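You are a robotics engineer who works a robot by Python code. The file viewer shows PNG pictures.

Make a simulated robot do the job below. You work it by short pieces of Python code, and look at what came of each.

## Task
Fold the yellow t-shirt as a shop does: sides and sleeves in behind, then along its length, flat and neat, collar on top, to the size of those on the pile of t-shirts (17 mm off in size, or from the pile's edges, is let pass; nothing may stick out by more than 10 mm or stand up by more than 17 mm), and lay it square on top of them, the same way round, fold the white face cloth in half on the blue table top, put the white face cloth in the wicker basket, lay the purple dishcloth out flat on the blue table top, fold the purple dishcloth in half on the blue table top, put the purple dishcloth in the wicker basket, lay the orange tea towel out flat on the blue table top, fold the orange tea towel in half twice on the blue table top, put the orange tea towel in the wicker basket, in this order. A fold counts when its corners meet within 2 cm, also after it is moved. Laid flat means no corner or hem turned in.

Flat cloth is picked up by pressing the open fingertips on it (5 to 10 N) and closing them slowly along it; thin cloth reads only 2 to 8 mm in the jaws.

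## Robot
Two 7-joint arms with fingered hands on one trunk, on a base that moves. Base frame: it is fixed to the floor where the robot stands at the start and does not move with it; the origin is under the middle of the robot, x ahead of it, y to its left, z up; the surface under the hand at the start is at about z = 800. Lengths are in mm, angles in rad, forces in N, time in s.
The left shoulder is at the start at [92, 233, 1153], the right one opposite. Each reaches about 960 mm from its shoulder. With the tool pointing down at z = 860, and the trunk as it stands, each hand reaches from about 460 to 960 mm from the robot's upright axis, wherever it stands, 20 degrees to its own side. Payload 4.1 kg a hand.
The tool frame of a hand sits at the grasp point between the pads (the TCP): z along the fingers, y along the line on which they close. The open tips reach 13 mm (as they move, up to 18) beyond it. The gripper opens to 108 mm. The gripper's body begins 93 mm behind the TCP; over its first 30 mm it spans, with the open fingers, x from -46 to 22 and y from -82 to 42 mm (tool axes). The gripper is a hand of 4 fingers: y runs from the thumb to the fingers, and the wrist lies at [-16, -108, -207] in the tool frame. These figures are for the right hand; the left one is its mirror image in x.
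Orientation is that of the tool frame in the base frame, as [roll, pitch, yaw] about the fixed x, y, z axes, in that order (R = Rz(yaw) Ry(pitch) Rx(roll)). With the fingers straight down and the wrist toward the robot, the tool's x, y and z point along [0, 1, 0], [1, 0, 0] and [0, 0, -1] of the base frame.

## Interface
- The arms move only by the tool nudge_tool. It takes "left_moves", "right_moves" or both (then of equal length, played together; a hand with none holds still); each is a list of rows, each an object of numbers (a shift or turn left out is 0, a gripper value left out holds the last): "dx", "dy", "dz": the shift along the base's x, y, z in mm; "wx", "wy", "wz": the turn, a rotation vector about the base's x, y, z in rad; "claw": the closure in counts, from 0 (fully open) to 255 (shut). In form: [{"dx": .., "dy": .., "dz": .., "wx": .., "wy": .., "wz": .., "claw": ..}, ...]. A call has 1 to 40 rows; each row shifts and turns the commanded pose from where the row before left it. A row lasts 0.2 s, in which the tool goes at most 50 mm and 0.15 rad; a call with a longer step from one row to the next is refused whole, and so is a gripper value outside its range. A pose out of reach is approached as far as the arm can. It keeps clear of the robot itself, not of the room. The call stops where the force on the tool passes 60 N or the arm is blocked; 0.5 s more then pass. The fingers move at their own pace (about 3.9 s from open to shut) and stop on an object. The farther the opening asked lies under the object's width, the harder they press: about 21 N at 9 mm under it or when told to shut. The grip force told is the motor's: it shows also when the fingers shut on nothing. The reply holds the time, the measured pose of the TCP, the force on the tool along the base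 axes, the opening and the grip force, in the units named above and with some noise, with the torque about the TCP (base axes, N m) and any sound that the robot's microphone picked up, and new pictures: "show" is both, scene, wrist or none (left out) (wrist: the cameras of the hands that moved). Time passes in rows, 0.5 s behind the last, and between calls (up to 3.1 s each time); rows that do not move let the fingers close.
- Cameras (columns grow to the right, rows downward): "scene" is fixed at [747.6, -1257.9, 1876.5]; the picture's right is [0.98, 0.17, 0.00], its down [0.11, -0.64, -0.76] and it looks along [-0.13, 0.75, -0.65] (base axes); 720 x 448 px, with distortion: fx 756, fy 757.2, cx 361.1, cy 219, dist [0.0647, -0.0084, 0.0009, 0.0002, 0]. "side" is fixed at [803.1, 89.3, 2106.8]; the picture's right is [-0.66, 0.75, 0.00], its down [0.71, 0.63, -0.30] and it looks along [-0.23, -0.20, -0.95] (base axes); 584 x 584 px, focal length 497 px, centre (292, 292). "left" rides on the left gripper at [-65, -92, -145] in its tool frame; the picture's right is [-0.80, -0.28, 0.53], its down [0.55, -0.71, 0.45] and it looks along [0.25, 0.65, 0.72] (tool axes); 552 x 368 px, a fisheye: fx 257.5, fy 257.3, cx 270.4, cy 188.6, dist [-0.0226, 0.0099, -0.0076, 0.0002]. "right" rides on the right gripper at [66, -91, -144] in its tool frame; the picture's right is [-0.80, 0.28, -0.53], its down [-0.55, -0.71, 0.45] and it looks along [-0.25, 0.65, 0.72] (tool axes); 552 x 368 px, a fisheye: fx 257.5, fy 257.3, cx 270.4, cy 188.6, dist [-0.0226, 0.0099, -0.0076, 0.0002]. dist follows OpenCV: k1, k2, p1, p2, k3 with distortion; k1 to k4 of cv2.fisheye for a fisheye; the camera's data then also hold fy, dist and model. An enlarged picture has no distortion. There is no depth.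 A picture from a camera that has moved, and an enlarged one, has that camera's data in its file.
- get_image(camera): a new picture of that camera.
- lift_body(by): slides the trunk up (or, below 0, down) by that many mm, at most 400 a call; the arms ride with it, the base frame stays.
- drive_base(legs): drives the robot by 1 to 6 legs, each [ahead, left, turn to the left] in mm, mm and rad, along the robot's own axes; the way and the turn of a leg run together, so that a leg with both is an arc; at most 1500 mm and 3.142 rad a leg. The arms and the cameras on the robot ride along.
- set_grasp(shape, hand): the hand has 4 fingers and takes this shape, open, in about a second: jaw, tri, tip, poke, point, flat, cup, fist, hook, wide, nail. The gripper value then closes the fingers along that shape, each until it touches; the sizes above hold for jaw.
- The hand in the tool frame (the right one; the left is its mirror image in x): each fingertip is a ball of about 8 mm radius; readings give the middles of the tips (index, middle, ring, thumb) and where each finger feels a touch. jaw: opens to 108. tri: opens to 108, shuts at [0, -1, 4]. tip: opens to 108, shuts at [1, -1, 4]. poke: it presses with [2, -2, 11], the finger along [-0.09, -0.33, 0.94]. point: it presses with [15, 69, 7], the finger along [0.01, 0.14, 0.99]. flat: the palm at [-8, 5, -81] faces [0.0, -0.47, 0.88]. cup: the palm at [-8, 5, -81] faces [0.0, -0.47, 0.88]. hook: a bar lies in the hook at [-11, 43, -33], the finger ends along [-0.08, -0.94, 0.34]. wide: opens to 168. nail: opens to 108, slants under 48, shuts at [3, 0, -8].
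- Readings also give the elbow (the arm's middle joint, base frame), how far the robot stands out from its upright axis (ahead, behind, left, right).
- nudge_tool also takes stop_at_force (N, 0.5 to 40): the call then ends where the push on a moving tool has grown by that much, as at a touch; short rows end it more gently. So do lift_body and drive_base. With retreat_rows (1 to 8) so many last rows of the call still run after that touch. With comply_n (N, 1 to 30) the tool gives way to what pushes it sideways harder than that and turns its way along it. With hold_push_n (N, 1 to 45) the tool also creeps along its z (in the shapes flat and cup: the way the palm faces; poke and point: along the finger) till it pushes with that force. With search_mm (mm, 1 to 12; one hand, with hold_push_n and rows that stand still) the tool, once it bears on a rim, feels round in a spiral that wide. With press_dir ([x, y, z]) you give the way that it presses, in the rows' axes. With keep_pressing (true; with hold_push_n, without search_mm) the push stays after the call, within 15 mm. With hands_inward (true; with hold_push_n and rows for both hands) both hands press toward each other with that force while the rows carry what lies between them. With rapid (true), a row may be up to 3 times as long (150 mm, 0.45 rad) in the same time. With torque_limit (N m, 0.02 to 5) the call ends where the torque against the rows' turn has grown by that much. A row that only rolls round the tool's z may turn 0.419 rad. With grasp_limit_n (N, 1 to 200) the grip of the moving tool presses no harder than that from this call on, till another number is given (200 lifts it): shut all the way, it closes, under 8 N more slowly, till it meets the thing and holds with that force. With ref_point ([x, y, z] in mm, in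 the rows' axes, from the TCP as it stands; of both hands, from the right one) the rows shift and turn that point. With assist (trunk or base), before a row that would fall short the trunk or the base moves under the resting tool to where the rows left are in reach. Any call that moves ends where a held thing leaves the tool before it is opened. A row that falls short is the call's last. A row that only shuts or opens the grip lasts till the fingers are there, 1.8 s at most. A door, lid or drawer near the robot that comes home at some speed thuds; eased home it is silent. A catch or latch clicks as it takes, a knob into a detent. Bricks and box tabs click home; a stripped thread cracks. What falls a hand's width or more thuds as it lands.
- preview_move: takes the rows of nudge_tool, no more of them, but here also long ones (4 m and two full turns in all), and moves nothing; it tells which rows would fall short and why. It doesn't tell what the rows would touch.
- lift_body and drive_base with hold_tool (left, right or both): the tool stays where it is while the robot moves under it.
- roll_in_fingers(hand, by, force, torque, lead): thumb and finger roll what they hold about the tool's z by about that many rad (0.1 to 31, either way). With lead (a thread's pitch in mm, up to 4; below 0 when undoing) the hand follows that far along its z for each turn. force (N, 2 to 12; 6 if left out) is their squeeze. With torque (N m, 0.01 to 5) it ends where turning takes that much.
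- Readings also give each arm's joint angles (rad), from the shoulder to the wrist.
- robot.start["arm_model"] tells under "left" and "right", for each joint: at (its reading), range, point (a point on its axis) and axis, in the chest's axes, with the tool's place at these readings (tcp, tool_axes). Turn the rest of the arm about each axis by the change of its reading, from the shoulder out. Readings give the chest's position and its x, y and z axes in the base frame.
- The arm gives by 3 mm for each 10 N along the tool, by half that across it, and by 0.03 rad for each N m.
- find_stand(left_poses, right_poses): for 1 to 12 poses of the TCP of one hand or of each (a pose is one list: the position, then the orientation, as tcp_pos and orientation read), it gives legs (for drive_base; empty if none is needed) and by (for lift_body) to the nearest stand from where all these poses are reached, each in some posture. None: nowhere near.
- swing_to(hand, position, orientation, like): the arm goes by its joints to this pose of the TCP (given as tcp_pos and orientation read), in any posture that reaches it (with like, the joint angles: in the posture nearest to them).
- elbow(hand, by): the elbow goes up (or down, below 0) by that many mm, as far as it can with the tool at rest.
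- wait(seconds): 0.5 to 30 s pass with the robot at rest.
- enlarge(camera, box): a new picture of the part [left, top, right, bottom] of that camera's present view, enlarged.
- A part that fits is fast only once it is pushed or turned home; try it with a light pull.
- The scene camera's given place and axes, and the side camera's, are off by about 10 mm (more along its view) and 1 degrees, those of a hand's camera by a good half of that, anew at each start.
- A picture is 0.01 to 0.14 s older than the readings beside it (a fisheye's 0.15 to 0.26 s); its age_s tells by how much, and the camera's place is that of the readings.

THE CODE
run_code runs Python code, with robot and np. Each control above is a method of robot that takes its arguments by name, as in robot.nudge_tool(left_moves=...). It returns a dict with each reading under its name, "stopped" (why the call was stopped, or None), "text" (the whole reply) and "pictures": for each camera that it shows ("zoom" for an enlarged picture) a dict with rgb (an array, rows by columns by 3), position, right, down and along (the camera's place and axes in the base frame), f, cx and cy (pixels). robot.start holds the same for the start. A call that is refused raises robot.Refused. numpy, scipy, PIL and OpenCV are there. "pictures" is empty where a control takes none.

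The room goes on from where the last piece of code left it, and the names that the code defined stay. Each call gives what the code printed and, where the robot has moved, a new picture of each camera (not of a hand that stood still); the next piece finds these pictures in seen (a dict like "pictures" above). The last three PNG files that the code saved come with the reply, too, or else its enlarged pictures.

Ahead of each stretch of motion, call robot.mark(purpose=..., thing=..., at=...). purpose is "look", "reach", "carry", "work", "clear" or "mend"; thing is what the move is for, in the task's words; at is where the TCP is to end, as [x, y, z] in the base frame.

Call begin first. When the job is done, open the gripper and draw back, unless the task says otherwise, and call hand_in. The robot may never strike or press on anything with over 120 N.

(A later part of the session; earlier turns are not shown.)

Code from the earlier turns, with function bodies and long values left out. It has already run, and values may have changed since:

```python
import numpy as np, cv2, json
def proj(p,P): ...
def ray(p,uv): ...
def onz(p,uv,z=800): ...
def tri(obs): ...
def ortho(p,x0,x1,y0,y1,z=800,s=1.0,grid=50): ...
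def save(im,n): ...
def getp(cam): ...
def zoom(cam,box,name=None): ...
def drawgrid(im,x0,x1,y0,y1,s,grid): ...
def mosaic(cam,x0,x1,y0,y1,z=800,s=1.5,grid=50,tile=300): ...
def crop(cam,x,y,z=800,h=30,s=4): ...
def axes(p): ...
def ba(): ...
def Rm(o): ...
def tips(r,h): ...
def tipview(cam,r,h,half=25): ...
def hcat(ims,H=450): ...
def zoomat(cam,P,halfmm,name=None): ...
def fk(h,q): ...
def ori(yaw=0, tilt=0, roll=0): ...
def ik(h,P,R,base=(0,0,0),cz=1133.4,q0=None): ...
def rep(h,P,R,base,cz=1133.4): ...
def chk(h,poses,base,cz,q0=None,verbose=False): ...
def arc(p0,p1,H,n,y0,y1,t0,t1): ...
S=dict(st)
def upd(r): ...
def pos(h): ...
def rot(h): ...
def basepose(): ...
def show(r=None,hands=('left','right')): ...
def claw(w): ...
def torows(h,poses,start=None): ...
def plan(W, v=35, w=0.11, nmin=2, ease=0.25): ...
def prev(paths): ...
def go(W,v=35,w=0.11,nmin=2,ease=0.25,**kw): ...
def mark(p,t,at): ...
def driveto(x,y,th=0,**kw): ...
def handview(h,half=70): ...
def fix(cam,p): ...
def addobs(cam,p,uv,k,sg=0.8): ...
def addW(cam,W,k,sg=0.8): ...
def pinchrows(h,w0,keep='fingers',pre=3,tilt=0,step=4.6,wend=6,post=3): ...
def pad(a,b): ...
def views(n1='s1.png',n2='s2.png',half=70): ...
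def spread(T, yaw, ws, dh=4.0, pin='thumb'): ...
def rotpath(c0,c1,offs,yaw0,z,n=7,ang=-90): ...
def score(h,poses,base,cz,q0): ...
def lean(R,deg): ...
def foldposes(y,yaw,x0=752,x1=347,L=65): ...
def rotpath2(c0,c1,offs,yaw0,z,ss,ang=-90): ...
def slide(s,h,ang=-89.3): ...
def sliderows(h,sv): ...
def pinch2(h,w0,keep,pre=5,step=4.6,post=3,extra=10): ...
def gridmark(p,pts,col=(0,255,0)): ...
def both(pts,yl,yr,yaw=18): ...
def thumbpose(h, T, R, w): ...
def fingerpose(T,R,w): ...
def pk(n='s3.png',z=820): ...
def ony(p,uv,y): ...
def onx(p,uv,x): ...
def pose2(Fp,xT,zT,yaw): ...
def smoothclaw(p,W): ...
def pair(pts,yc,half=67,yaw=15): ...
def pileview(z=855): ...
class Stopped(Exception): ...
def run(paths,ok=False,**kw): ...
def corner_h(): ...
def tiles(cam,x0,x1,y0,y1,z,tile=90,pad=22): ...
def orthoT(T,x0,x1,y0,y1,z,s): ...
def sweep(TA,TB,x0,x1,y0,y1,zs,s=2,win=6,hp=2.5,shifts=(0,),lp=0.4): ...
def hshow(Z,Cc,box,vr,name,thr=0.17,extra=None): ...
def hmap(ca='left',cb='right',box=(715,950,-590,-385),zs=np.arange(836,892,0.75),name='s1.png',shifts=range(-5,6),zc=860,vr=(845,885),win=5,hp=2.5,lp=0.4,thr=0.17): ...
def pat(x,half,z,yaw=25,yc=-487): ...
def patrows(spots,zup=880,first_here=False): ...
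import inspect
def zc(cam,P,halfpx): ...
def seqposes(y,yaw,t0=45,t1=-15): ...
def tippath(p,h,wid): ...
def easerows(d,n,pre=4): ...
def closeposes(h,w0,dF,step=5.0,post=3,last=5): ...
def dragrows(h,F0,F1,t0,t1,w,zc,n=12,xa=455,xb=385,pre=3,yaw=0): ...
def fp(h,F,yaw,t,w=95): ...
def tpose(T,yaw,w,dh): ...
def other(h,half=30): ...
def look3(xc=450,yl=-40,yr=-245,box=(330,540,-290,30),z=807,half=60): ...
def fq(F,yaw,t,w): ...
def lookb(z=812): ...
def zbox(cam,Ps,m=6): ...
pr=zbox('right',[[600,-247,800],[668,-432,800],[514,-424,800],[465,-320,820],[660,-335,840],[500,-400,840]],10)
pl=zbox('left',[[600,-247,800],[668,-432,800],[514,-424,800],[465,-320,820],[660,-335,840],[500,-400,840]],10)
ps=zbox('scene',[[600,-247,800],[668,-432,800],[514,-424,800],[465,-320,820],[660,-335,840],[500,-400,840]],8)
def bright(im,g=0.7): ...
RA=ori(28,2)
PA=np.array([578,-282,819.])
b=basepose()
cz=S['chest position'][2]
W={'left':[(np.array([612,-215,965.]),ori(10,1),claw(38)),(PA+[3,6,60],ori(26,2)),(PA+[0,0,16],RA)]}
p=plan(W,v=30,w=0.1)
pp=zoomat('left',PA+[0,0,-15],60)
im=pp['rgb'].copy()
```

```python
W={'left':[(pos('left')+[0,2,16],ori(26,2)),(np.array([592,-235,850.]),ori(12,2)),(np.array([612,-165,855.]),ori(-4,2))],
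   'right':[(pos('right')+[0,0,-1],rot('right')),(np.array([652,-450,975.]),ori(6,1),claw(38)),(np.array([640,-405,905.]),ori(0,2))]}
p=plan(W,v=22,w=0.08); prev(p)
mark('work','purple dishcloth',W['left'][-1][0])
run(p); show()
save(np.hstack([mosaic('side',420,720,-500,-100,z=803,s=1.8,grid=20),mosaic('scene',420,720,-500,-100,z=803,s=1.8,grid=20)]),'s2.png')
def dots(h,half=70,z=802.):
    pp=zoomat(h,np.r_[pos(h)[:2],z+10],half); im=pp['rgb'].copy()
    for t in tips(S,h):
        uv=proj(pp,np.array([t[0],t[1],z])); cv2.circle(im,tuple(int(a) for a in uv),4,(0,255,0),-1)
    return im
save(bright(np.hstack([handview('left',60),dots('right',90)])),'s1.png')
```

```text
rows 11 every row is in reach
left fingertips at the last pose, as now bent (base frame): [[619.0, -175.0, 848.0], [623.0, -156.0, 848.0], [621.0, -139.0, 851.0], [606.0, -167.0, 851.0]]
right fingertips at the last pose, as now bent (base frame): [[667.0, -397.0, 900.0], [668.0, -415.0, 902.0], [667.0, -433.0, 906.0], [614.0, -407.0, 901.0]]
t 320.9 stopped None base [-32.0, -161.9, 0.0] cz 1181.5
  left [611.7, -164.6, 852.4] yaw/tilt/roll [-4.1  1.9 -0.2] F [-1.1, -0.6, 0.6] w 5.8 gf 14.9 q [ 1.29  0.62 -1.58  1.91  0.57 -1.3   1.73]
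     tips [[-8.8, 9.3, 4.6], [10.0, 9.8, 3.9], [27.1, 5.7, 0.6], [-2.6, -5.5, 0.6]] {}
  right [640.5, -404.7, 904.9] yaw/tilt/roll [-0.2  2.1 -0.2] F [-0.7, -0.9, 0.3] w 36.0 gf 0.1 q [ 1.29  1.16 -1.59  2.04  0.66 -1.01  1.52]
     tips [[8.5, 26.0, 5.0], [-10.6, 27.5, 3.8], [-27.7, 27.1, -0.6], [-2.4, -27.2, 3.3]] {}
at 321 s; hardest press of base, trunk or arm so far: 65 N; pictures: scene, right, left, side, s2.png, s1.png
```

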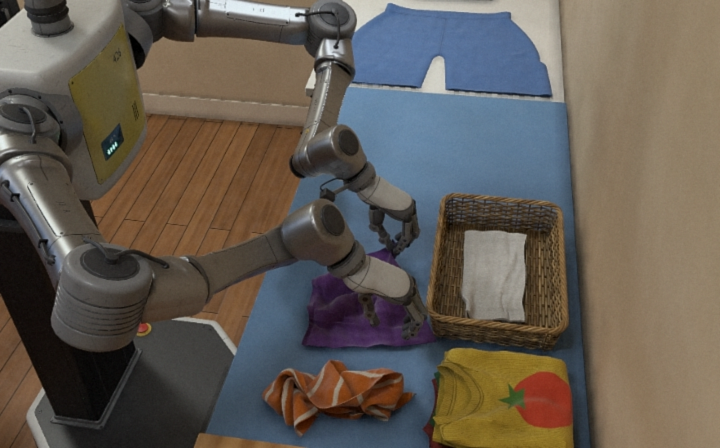

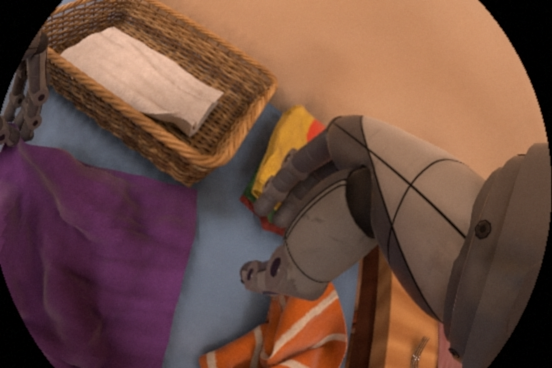

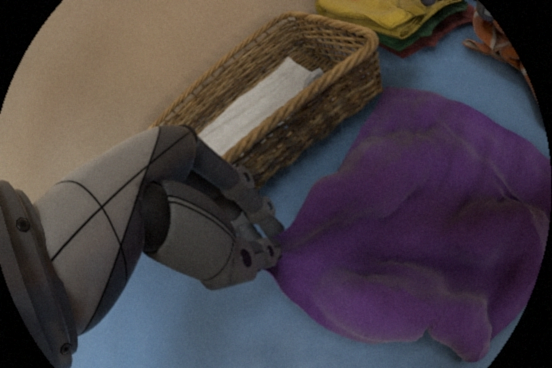

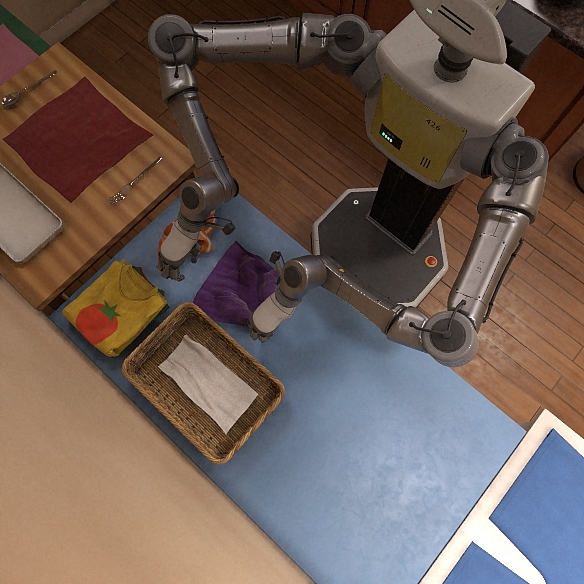

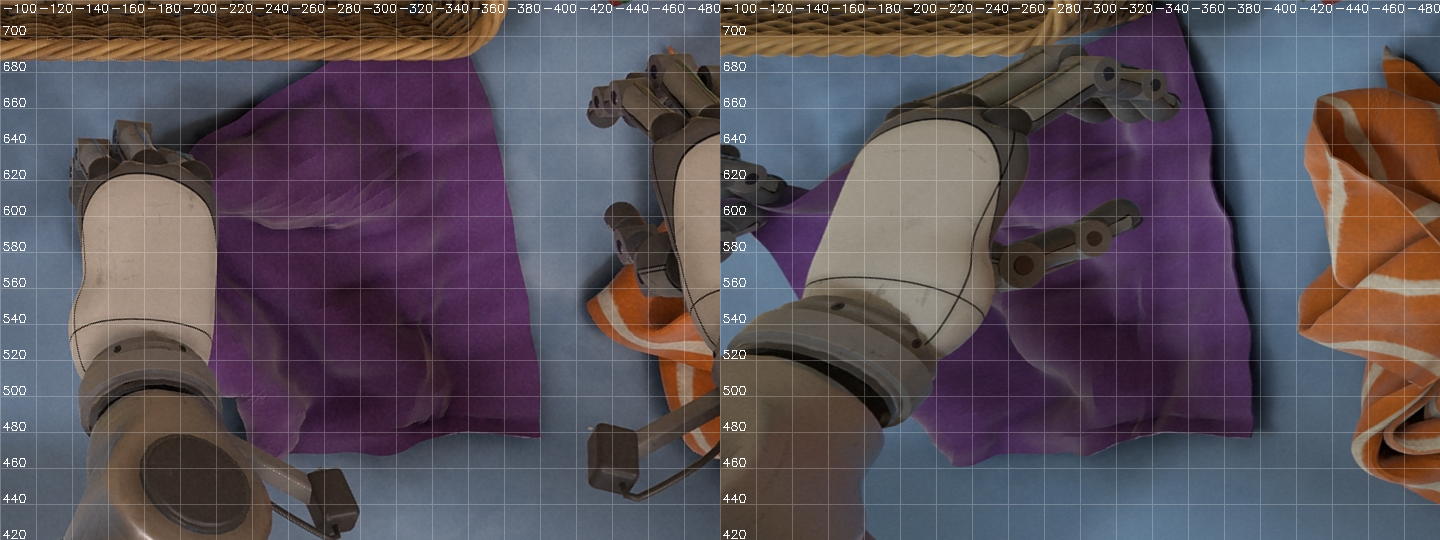

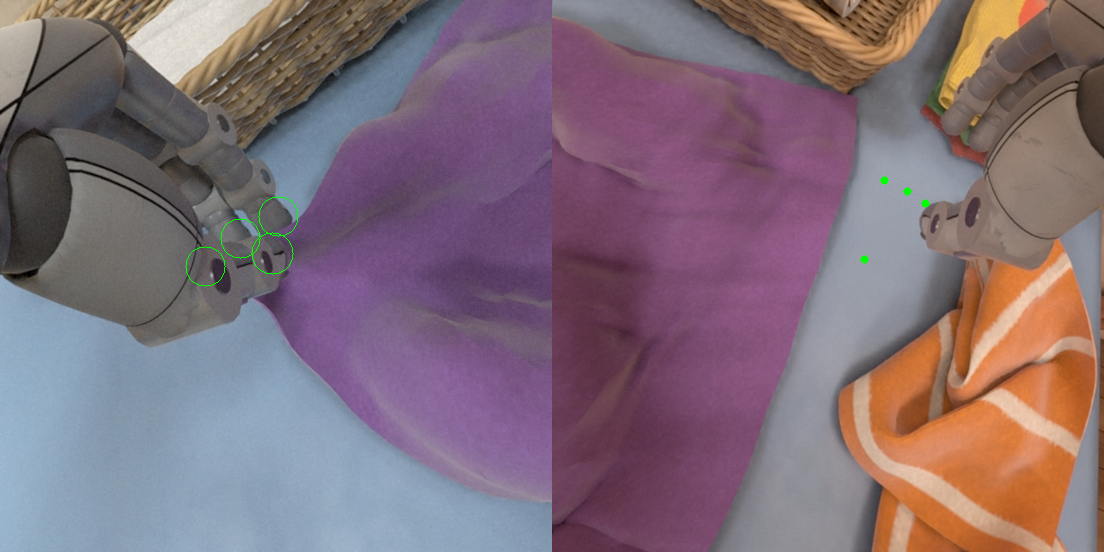

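```python
W={'left':[(np.array([565,-140,850.]),ori(2,2)),(np.array([500,-105,846.]),ori(8,2))],
   'right':[(np.array([628,-375,900.]),ori(12,2)),(np.array([606,-330,885.]),ori(28,2))]}
p=plan(W,v=20,w=0.08); prev(p)
mark('work','purple dishcloth',W['left'][-1][0])
run(p); show()
save(np.hstack([mosaic('side',360,720,-440,-40,z=803,s=1.8,grid=20),mosaic('scene',360,720,-440,-40,z=803,s=1.8,grid=20)]),'s2.png')
save(bright(np.hstack([handview('left',60),dots('right',90)])),'s1.png')
```

```text
rows 9 every row is in reach
left fingertips at the last pose, as now bent (base frame): [[510.0, -113.0, 842.0], [509.0, -94.0, 842.0], [501.0, -78.0, 845.0], [494.0, -109.0, 844.0]]
right fingertips at the last pose, as now bent (base frame): [[625.0, -311.0, 881.0], [635.0, -326.0, 882.0], [643.0, -342.0, 886.0], [583.0, -345.0, 881.0]]
t 323.4 stopped None base [-32.0, -161.9, 0.0] cz 1181.6
  left [500.2, -105.1, 845.8] yaw/tilt/roll [8.1 2.1 0.1] F [0.0, 0.5, 0.2] w 3.7 gf 15.5 q [ 1.19  0.72 -1.63  2.28  0.47 -1.66  2.05]
     tips [[-8.8, 9.3, 4.6], [10.0, 9.8, 3.9], [26.5, 4.2, 0.2], [-2.4, -5.2, 1.5]] {}
  right [606.0, -330.3, 885.1] yaw/tilt/roll [28.2  1.8  0.1] F [0.8, -0.7, 0.0] w 36.0 gf 0.0 q [ 1.31  1.12 -1.66  2.07  0.66 -0.72  1.19]
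     tips [[8.5, 26.0, 5.0], [-10.6, 27.5, 3.8], [-27.7, 27.1, -0.6], [-2.4, -27.2, 3.3]] {}
at 323 s; hardest press of base, trunk or arm so far: 65 N; pictures: scene, right, left, side, s2.png, s1.png
```

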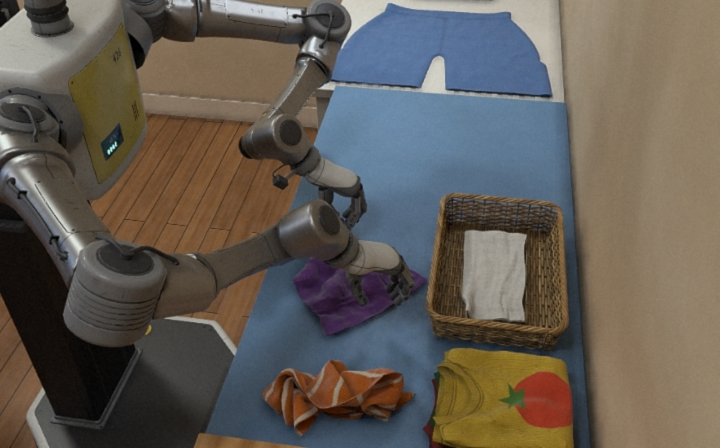

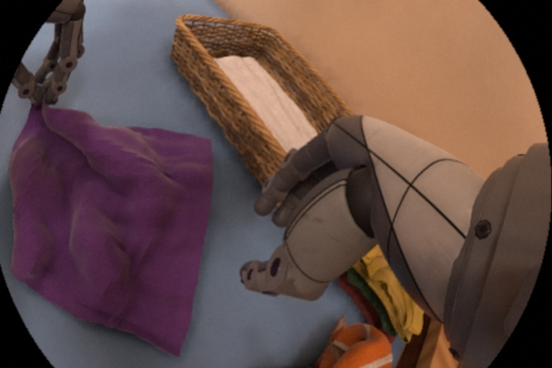

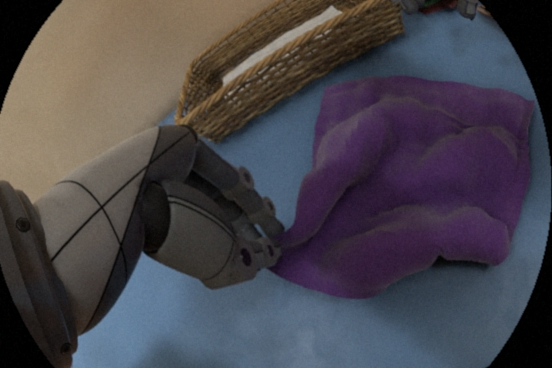

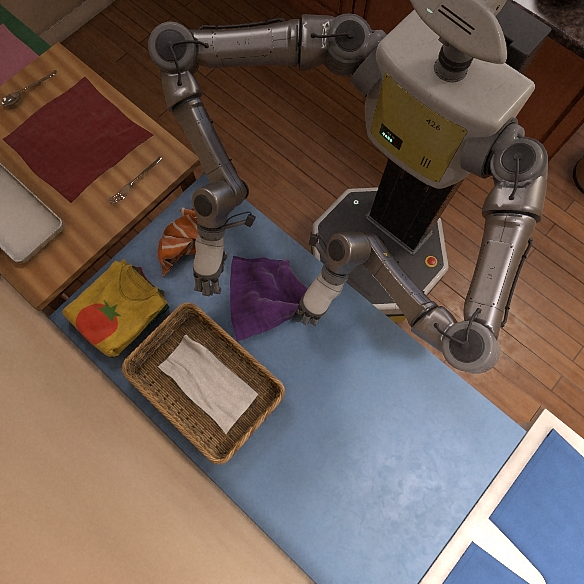

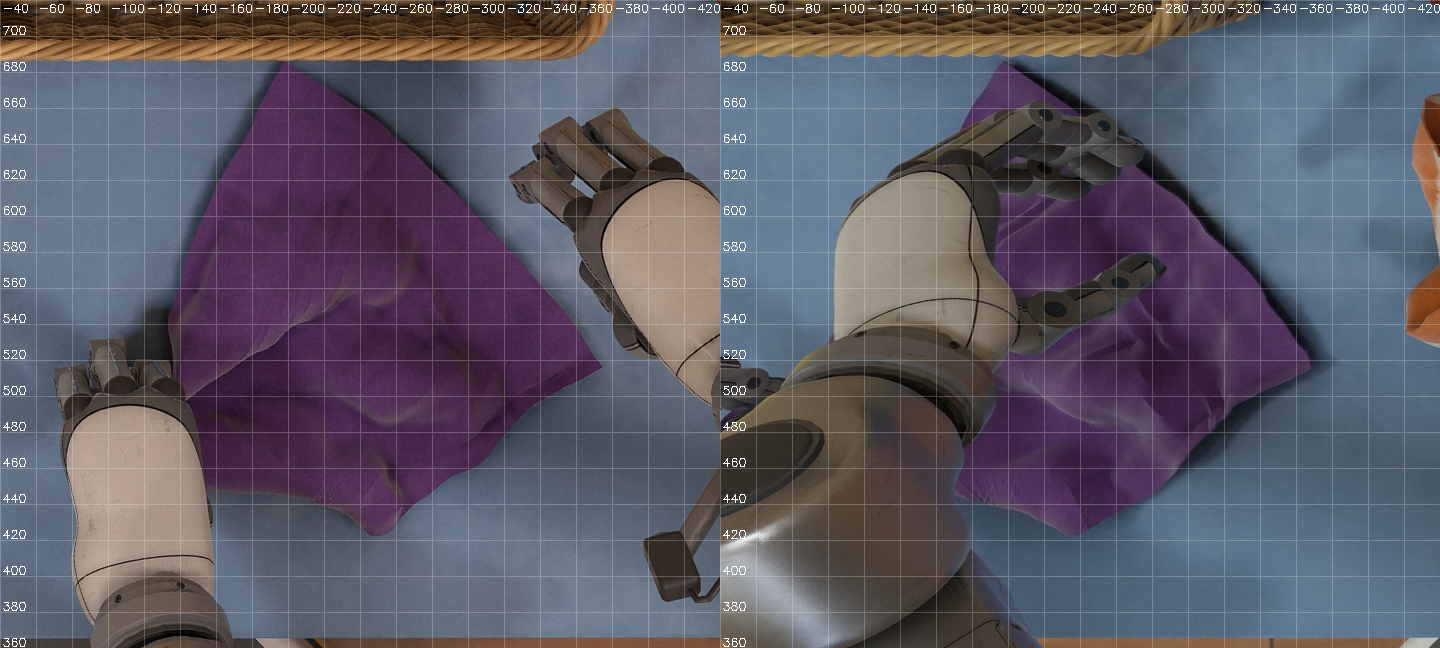

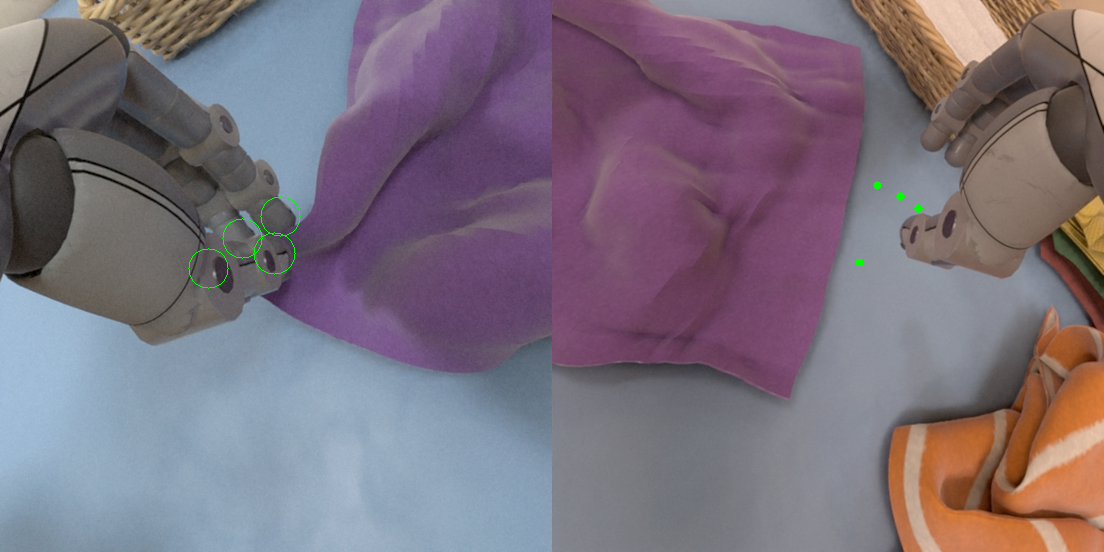

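```python
mark('carry','purple dishcloth',pos('left')+[0,362,0])
driveto(-40,200,0); show()
save(np.hstack([mosaic('side',320,720,-100,320,z=803,s=1.7,grid=20),mosaic('scene',320,720,-100,320,z=803,s=1.7,grid=20)]),'s2.png')
save(bright(np.hstack([handview('left',60),dots('right',90)])),'s1.png')
save(zoomat('right',[850,-55,815],50)['rgb'],'s3.png')
```

```text
t 326.3 stopped None base [-34.8, 202.6, -0.004] cz 1181.6
  left [494.7, 255.6, 845.8] yaw/tilt/roll [7.9 2.1 0.1] F [-0.4, 0.3, 0.4] w 4.1 gf 14.8 q [ 1.19  0.72 -1.63  2.28  0.47 -1.66  2.05]
     tips [[-8.8, 9.3, 4.6], [10.0, 9.8, 3.9], [26.5, 4.2, 0.2], [-2.9, -6.2, 1.4]] {}
  right [600.0, 30.5, 885.1] yaw/tilt/roll [28.   1.8  0.1] F [-0.3, -0.2, 0.1] w 36.0 gf 0.1 q [ 1.3   1.12 -1.66  2.07  0.66 -0.73  1.2 ]
     tips [[8.5, 26.0, 5.0], [-10.6, 27.5, 3.8], [-27.7, 27.1, -0.6], [-2.4, -27.2, 3.3]] {}
at 326 s; hardest press of base, trunk or arm so far: 65 N; pictures: scene, right, left, side, s2.png, s1.png, s3.png
```

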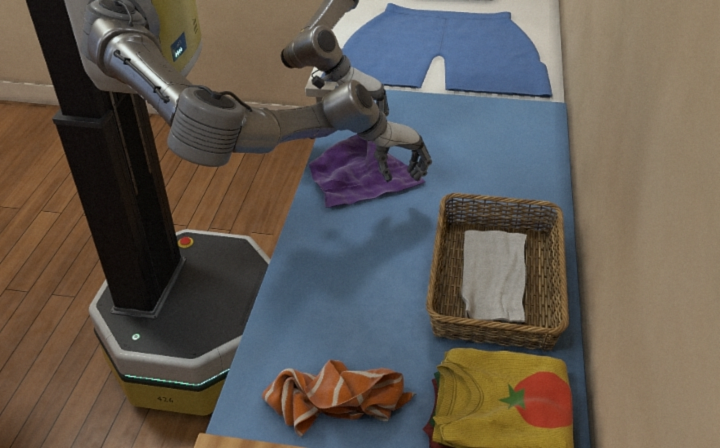

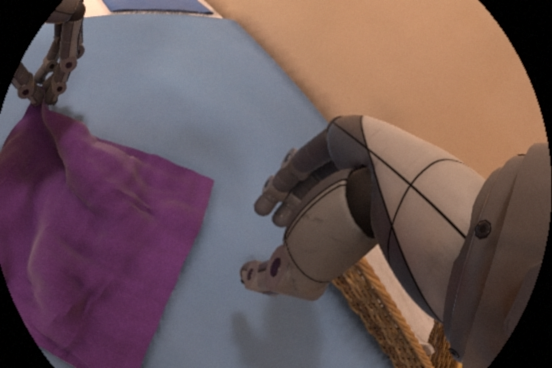

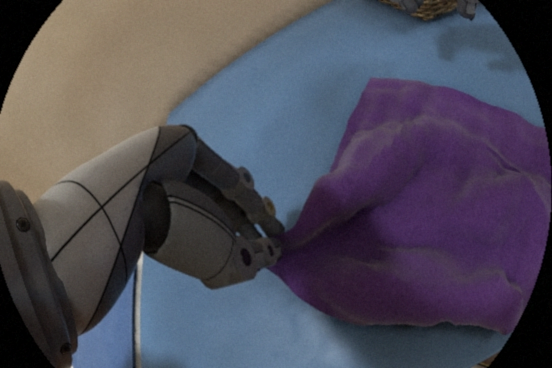

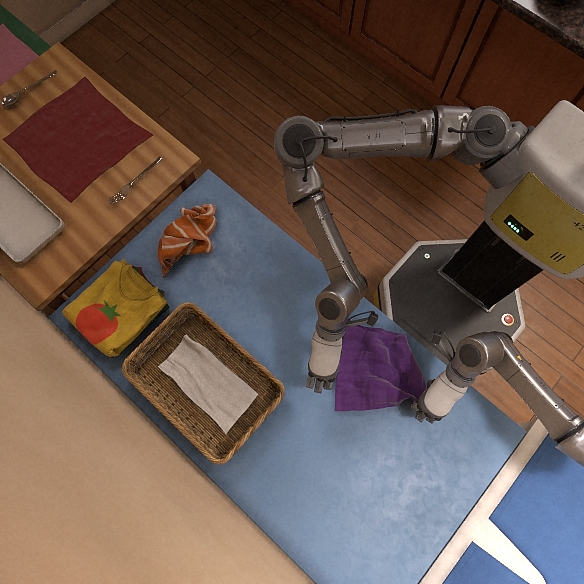

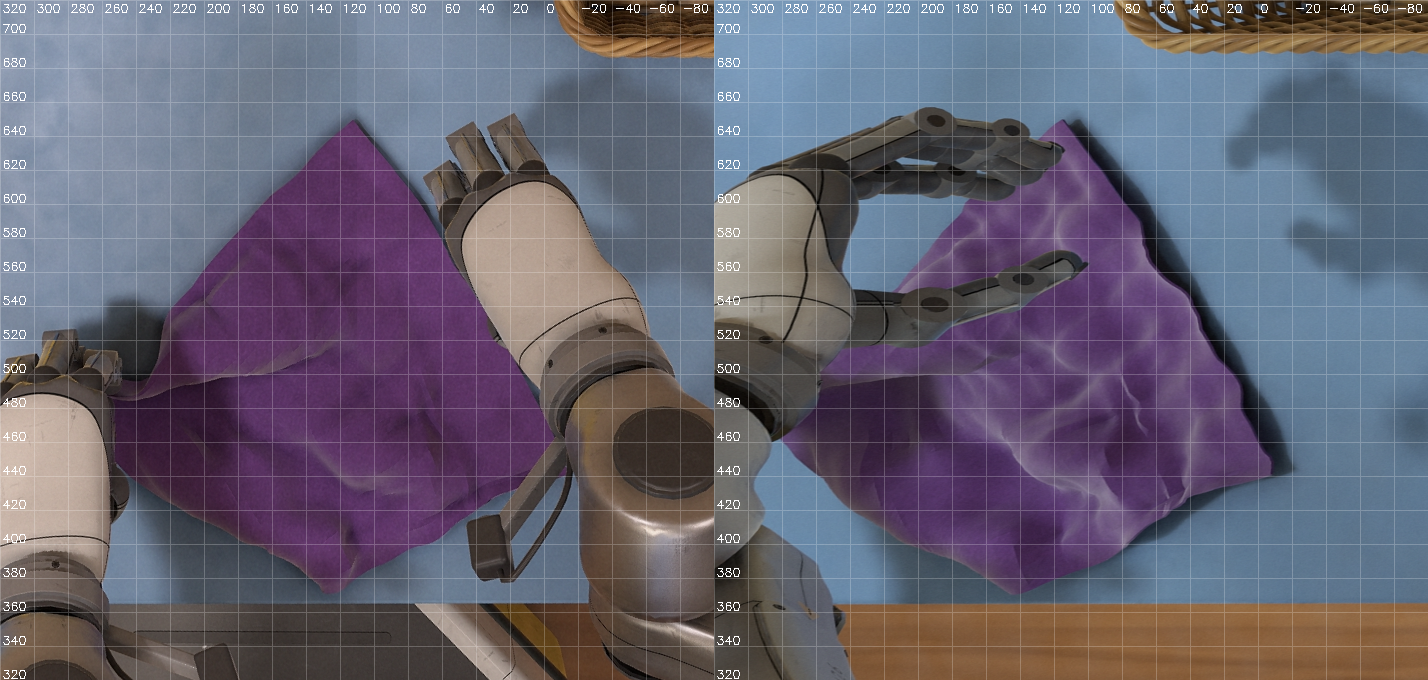

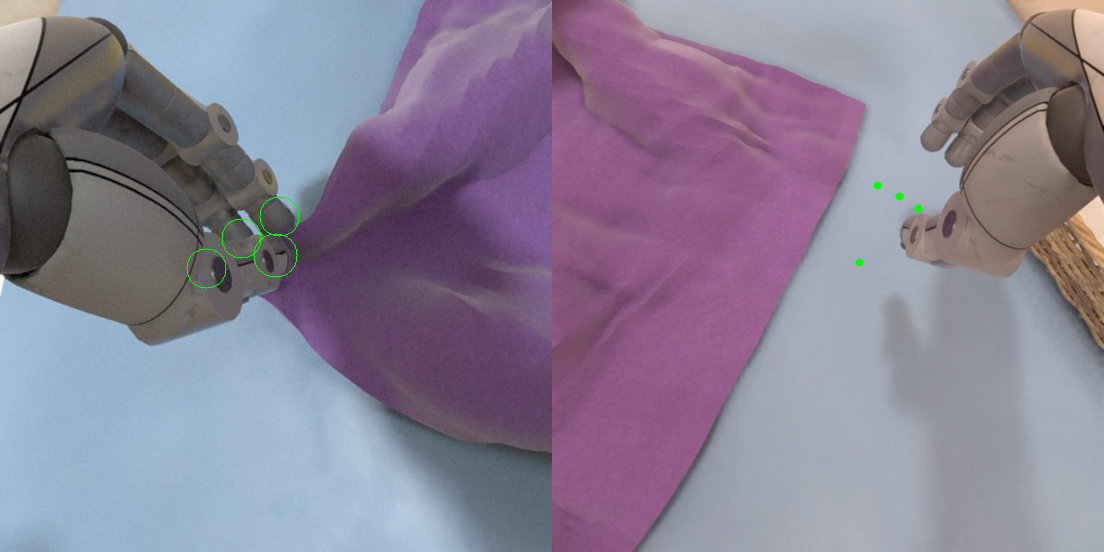

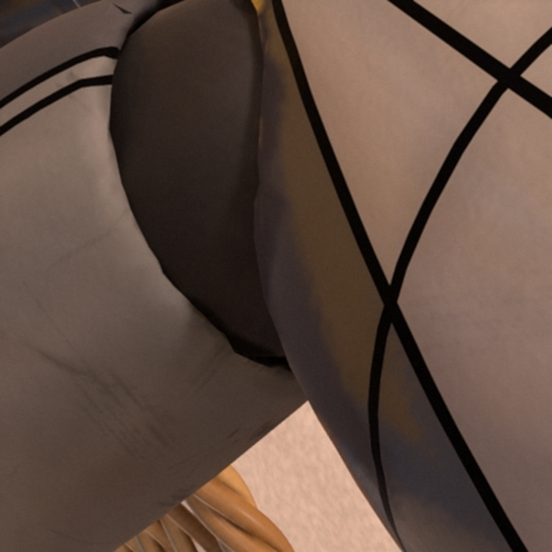

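```python
RB=ori(38,2); PB=np.array([606.5,104.5,817.])
p=plan({'right':[(PB+[0,-12,35],ori(36,2),claw(38)),(PB+[0,0,12],RB),(PB,RB)]},v=22,w=0.08); prev(p)
mark('reach','purple dishcloth',PB+[0,0,-4])
run(p)
im=dots('right',50)
upd(robot.nudge_tool(right_moves=pinchrows('right',37,keep='mid',pre=4),hold_push_n=7,grasp_limit_n=15)); show()
save(bright(np.hstack([im,handview('right',45)])),'s1.png')
```

```text
rows 7 every row is in reach
right fingertips at the last pose, as now bent (base frame): [[622.0, 127.0, 812.0], [634.0, 113.0, 813.0], [645.0, 99.0, 818.0], [587.0, 86.0, 813.0]]
t 333.1 stopped None base [-34.8, 202.6, -0.005] cz 1180.2
  left [494.5, 255.9, 846.0] yaw/tilt/roll [7.9 2.1 0.1] F [-0.1, 0.4, 0.8] w 4.1 gf 14.9 q [ 1.2   0.72 -1.63  2.28  0.47 -1.66  2.05]
     tips [[-8.9, 9.6, 4.0], [10.0, 9.8, 3.9], [26.5, 4.2, 0.2], [-2.9, -6.2, 1.4]] {}
  right [606.9, 105.8, 813.0] yaw/tilt/roll [38.2  2.3 -0.1] F [0.2, -1.6, 6.7] w 7.5 gf 15.0 q [ 1.23  0.9  -1.68  1.89  0.58 -0.63  1.12]
     tips [[8.0, 10.0, 4.0], [-10.1, 11.0, 3.3], [-26.6, 6.7, 0.1], [1.4, -3.6, 1.0]] {}
at 333 s; hardest press of base, trunk or arm so far: 65 N; pictures: scene, right, side, s1.png
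```

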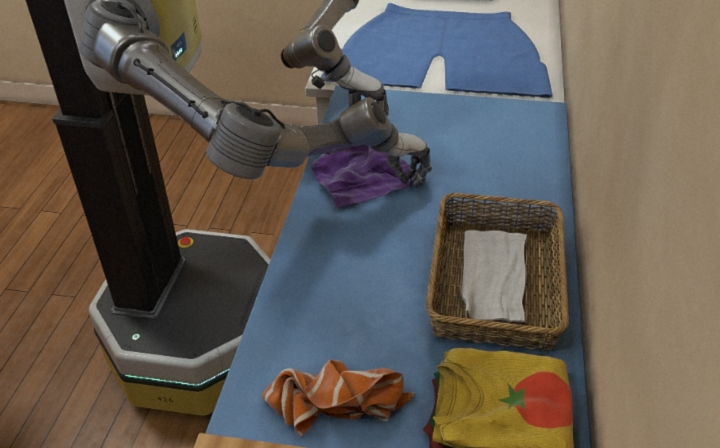

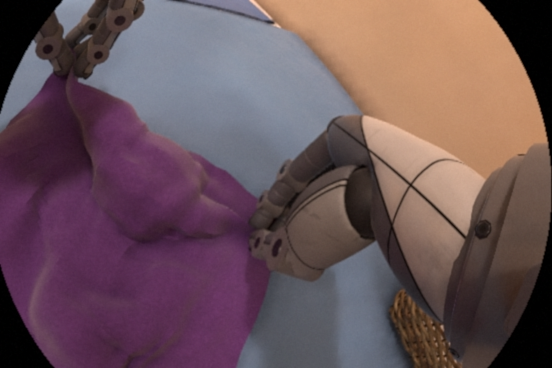

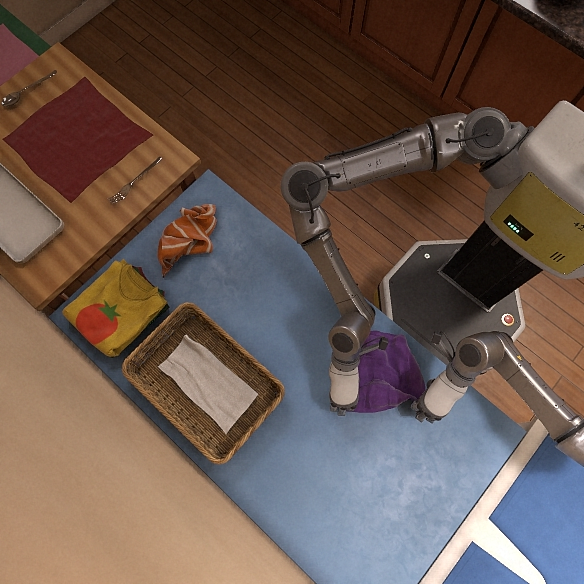

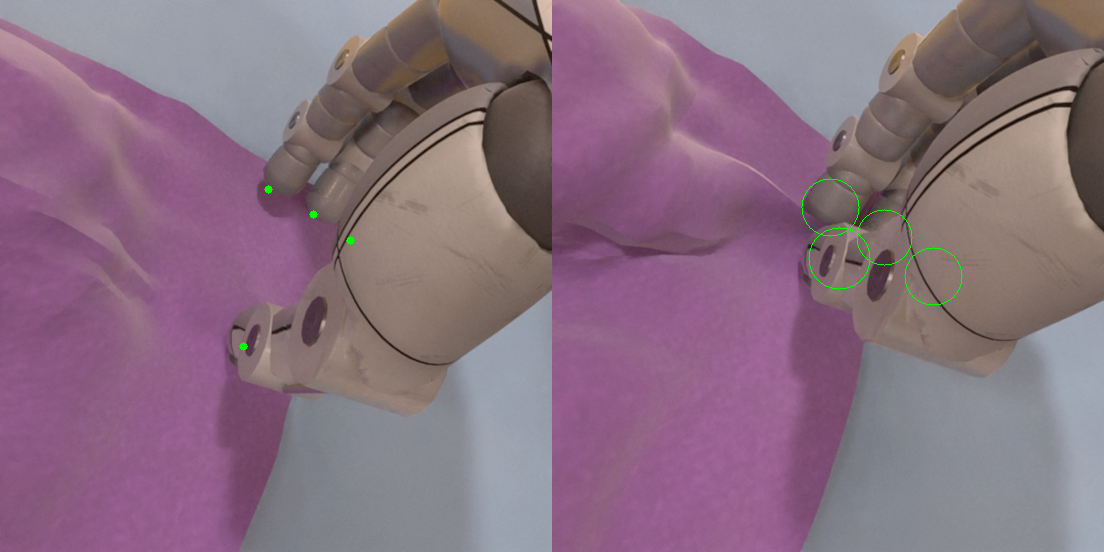

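```python
W={'left':[(np.array([497,262,866.]),ori(7,2)),(np.array([510,285,950.]),ori(2,4)),(np.array([520,300,1060.]),ori(-3,8))],
   'right':[(np.array([598,103,840.]),ori(35,2)),(np.array([555,98,940.]),ori(18,4)),(np.array([520,102,1060.]),ori(3,8))]}
p=plan(W,v=30,w=0.09); prev(p)
print([round(np.linalg.norm(a[0]-b[0])) for a,b in zip(p['left'],p['right'])])
mark('work','purple dishcloth',W['right'][-1][0])
run(p); show()
save(bright(hcat([zoomat('scene',[520,200,960],170)['rgb'],zoomat('side',[520,200,960],170)['rgb']])),'s2.png')
save(bright(np.hstack([zoomat('left',[520,200,950],150)['rgb'],zoomat('right',[520,200,950],150)['rgb']])),'s1.png')
save(zoomat('right',[850,-55,815],50)['rgb'],'s3.png')
```

```text
rows 12 every row is in reach
left fingertips at the last pose, as now bent (base frame): [[529.0, 290.0, 1057.0], [531.0, 309.0, 1057.0], [525.0, 326.0, 1059.0], [515.0, 297.0, 1058.0]]
right fingertips at the last pose, as now bent (base frame): [[530.0, 109.0, 1053.0], [532.0, 91.0, 1054.0], [528.0, 74.0, 1057.0], [516.0, 103.0, 1054.0]]
[190, 190, 190, 190, 191, 192, 194, 195, 197, 198, 198, 198]
t 336.8 stopped None base [-34.8, 202.6, -0.005] cz 1181.7
  left [520.2, 299.9, 1059.7] yaw/tilt/roll [-2.9  7.9 -0.3] F [-0.1, 1.4, 0.2] w 4.1 gf 15.5 q [ 1.49  1.06 -1.36  2.48  0.83 -1.54  1.76]
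     tips [[-8.8, 8.5, 4.3], [10.0, 9.8, 3.9], [26.5, 4.2, 0.2], [-2.4, -5.4, 2.5]] {}
  right [519.7, 101.2, 1055.7] yaw/tilt/roll [ 3.   7.7 -0.2] F [1.0, -0.5, -1.3] w 1.7 gf 14.6 q [ 1.56  1.04 -1.44  2.47  0.83 -1.49  1.79]
     tips [[9.4, 8.5, 4.6], [-10.2, 7.7, 4.2], [-27.0, 3.8, 0.6], [2.2, -3.2, 0.0]] {}
at 338 s; hardest press of base, trunk or arm so far: 65 N; pictures: scene, right, left, side, s2.png, s1.png, s3.png
```

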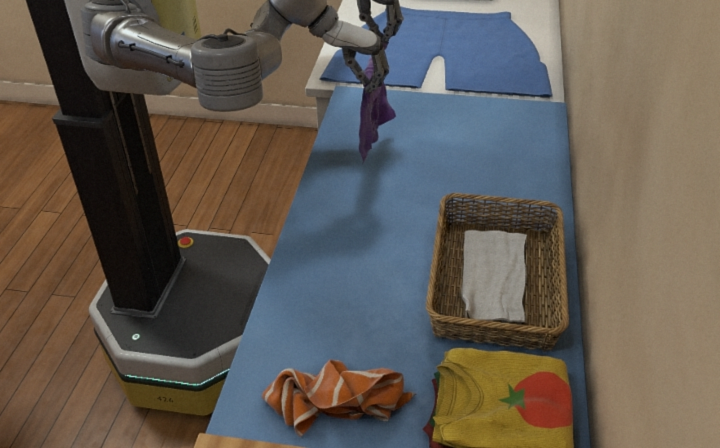

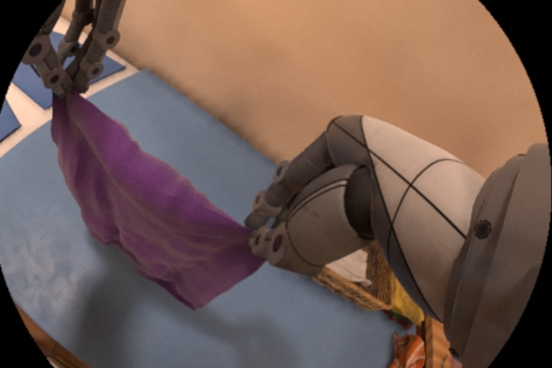

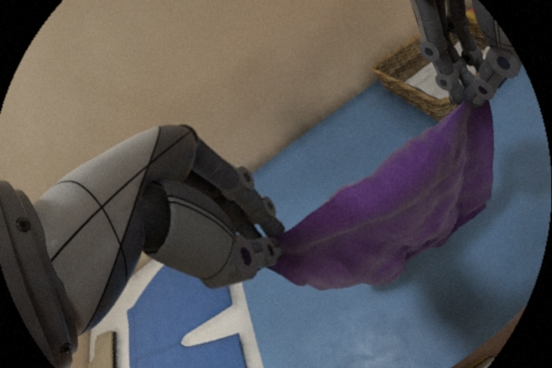

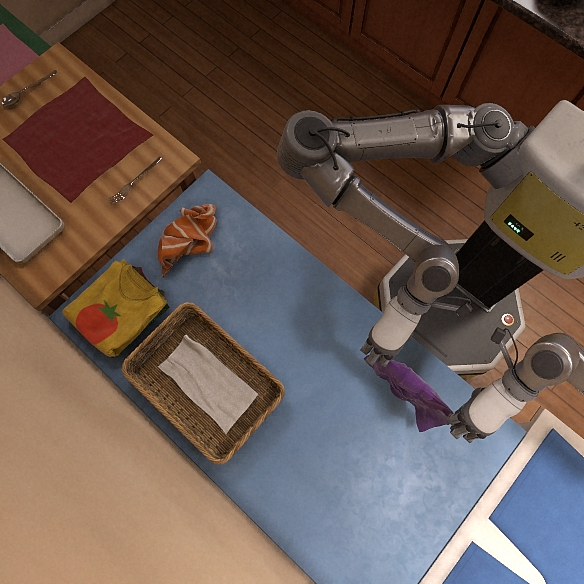

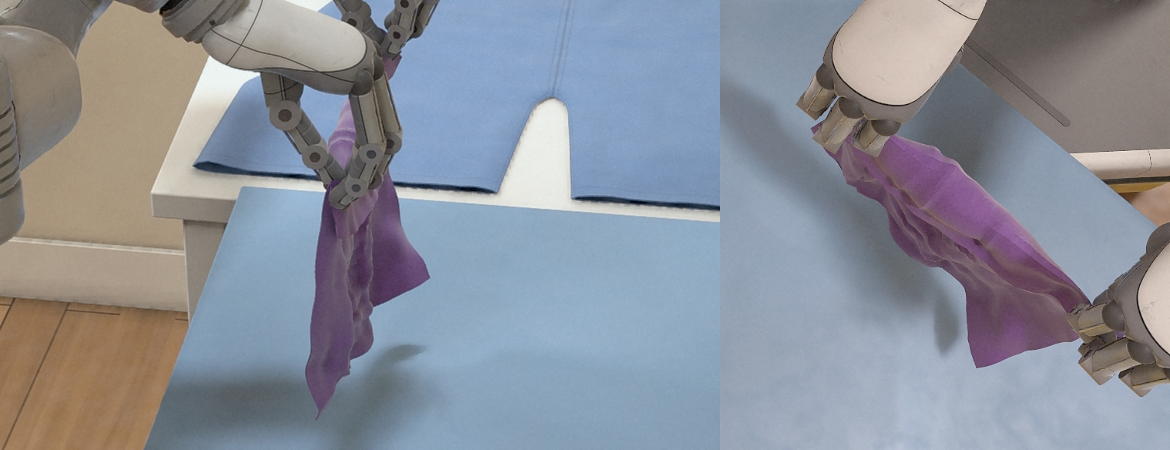

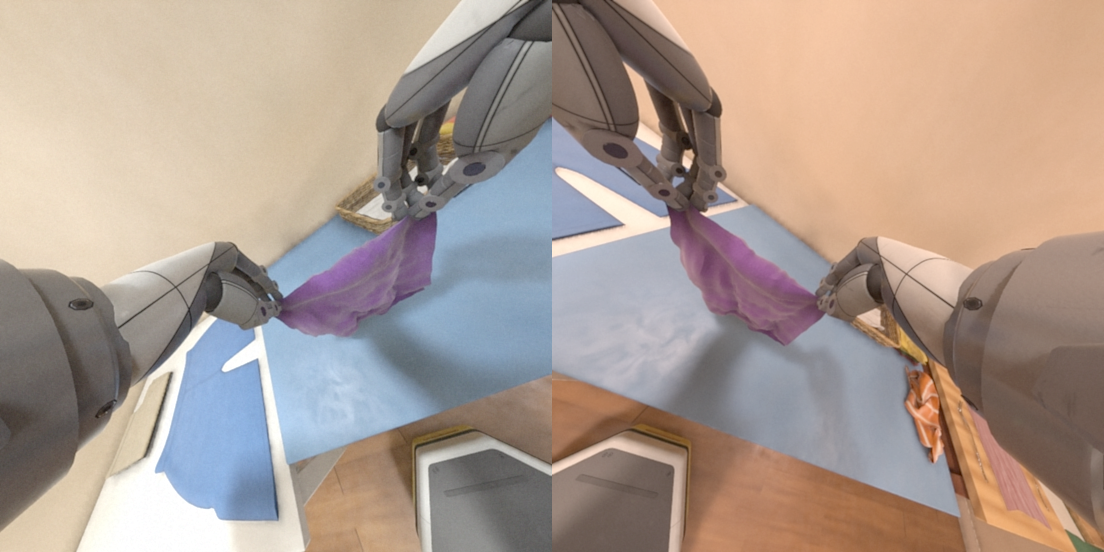

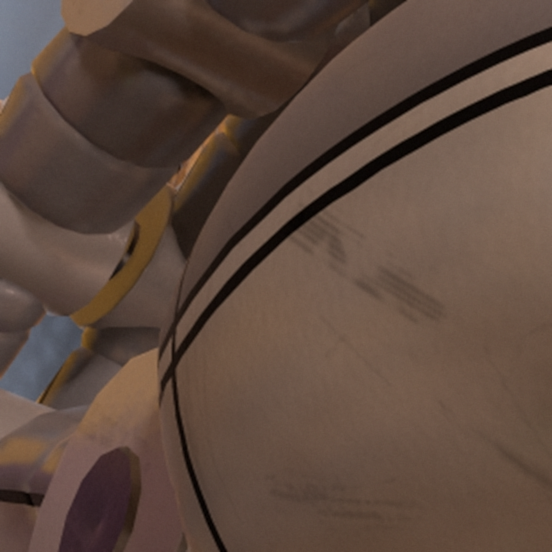

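```python
save(zoomat('left',[850,-55,815],45)['rgb'],'s3.png')
mark('work','purple dishcloth',[575,300,828])
driveto(-240,200,0)
yl,yr=300,98
pts=[(303,1010,10),(300,930,14),(330,868,14),(385,840,10),(470,831,4),(572,828,0)]
W={'left':[([x,yl,z],ori(-3,t)) for x,z,t in pts],'right':[([x,yr,z],ori(3,t)) for x,z,t in pts]}
p=plan(W,v=22,w=0.08); prev(p)
run(p); show()
def lookc(box,z=803,s=1.8,name='s2.png',g=0.8): save(bright(np.hstack([mosaic('side',*box,z=z,s=s,grid=20),mosaic('scene',*box,z=z,s=s,grid=20)]),g),name)
lookc((330,680,30,370))
save(bright(np.hstack([zoomat('left',[470,230,803],130)['rgb'],zoomat('right',[470,170,803],130)['rgb']])),'s1.png')
```

```text
rows 28 every row is in reach
left fingertips at the last pose, as now bent (base frame): [[579.0, 290.0, 824.0], [582.0, 309.0, 824.0], [577.0, 326.0, 827.0], [567.0, 298.0, 826.0]]
right fingertips at the last pose, as now bent (base frame): [[580.0, 108.0, 824.0], [580.0, 88.0, 824.0], [577.0, 71.0, 828.0], [568.0, 99.0, 827.0]]
t 346.3 stopped None base [-236.8, 198.6, -0.002] cz 1182.3
  left [571.9, 299.6, 828.5] yaw/tilt/roll [-3.2  0.4 -0.1] F [-0.9, 0.7, 0.4] w 2.0 gf 15.3 q [ 1.33  0.61 -1.61  1.32  0.83 -0.85  1.33]
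     tips [[-7.6, 9.1, 3.6], [10.7, 9.1, 4.3], [27.2, 3.1, 1.6], [-2.4, -5.4, 2.5]] {}
  right [572.2, 97.9, 828.2] yaw/tilt/roll [ 3.1 -0.  -0. ] F [-0.3, -2.2, 1.6] w 1.7 gf 15.2 q [ 1.37  0.6  -1.69  1.3   0.87 -0.81  1.36]
     tips [[9.4, 8.5, 4.6], [-10.2, 7.7, 4.2], [-27.0, 3.8, 0.6], [2.2, -3.2, 0.0]] {}
at 346 s; hardest press of base, trunk or arm so far: 65 N; pictures: scene, right, left, side, s3.png, s2.png, s1.png
```

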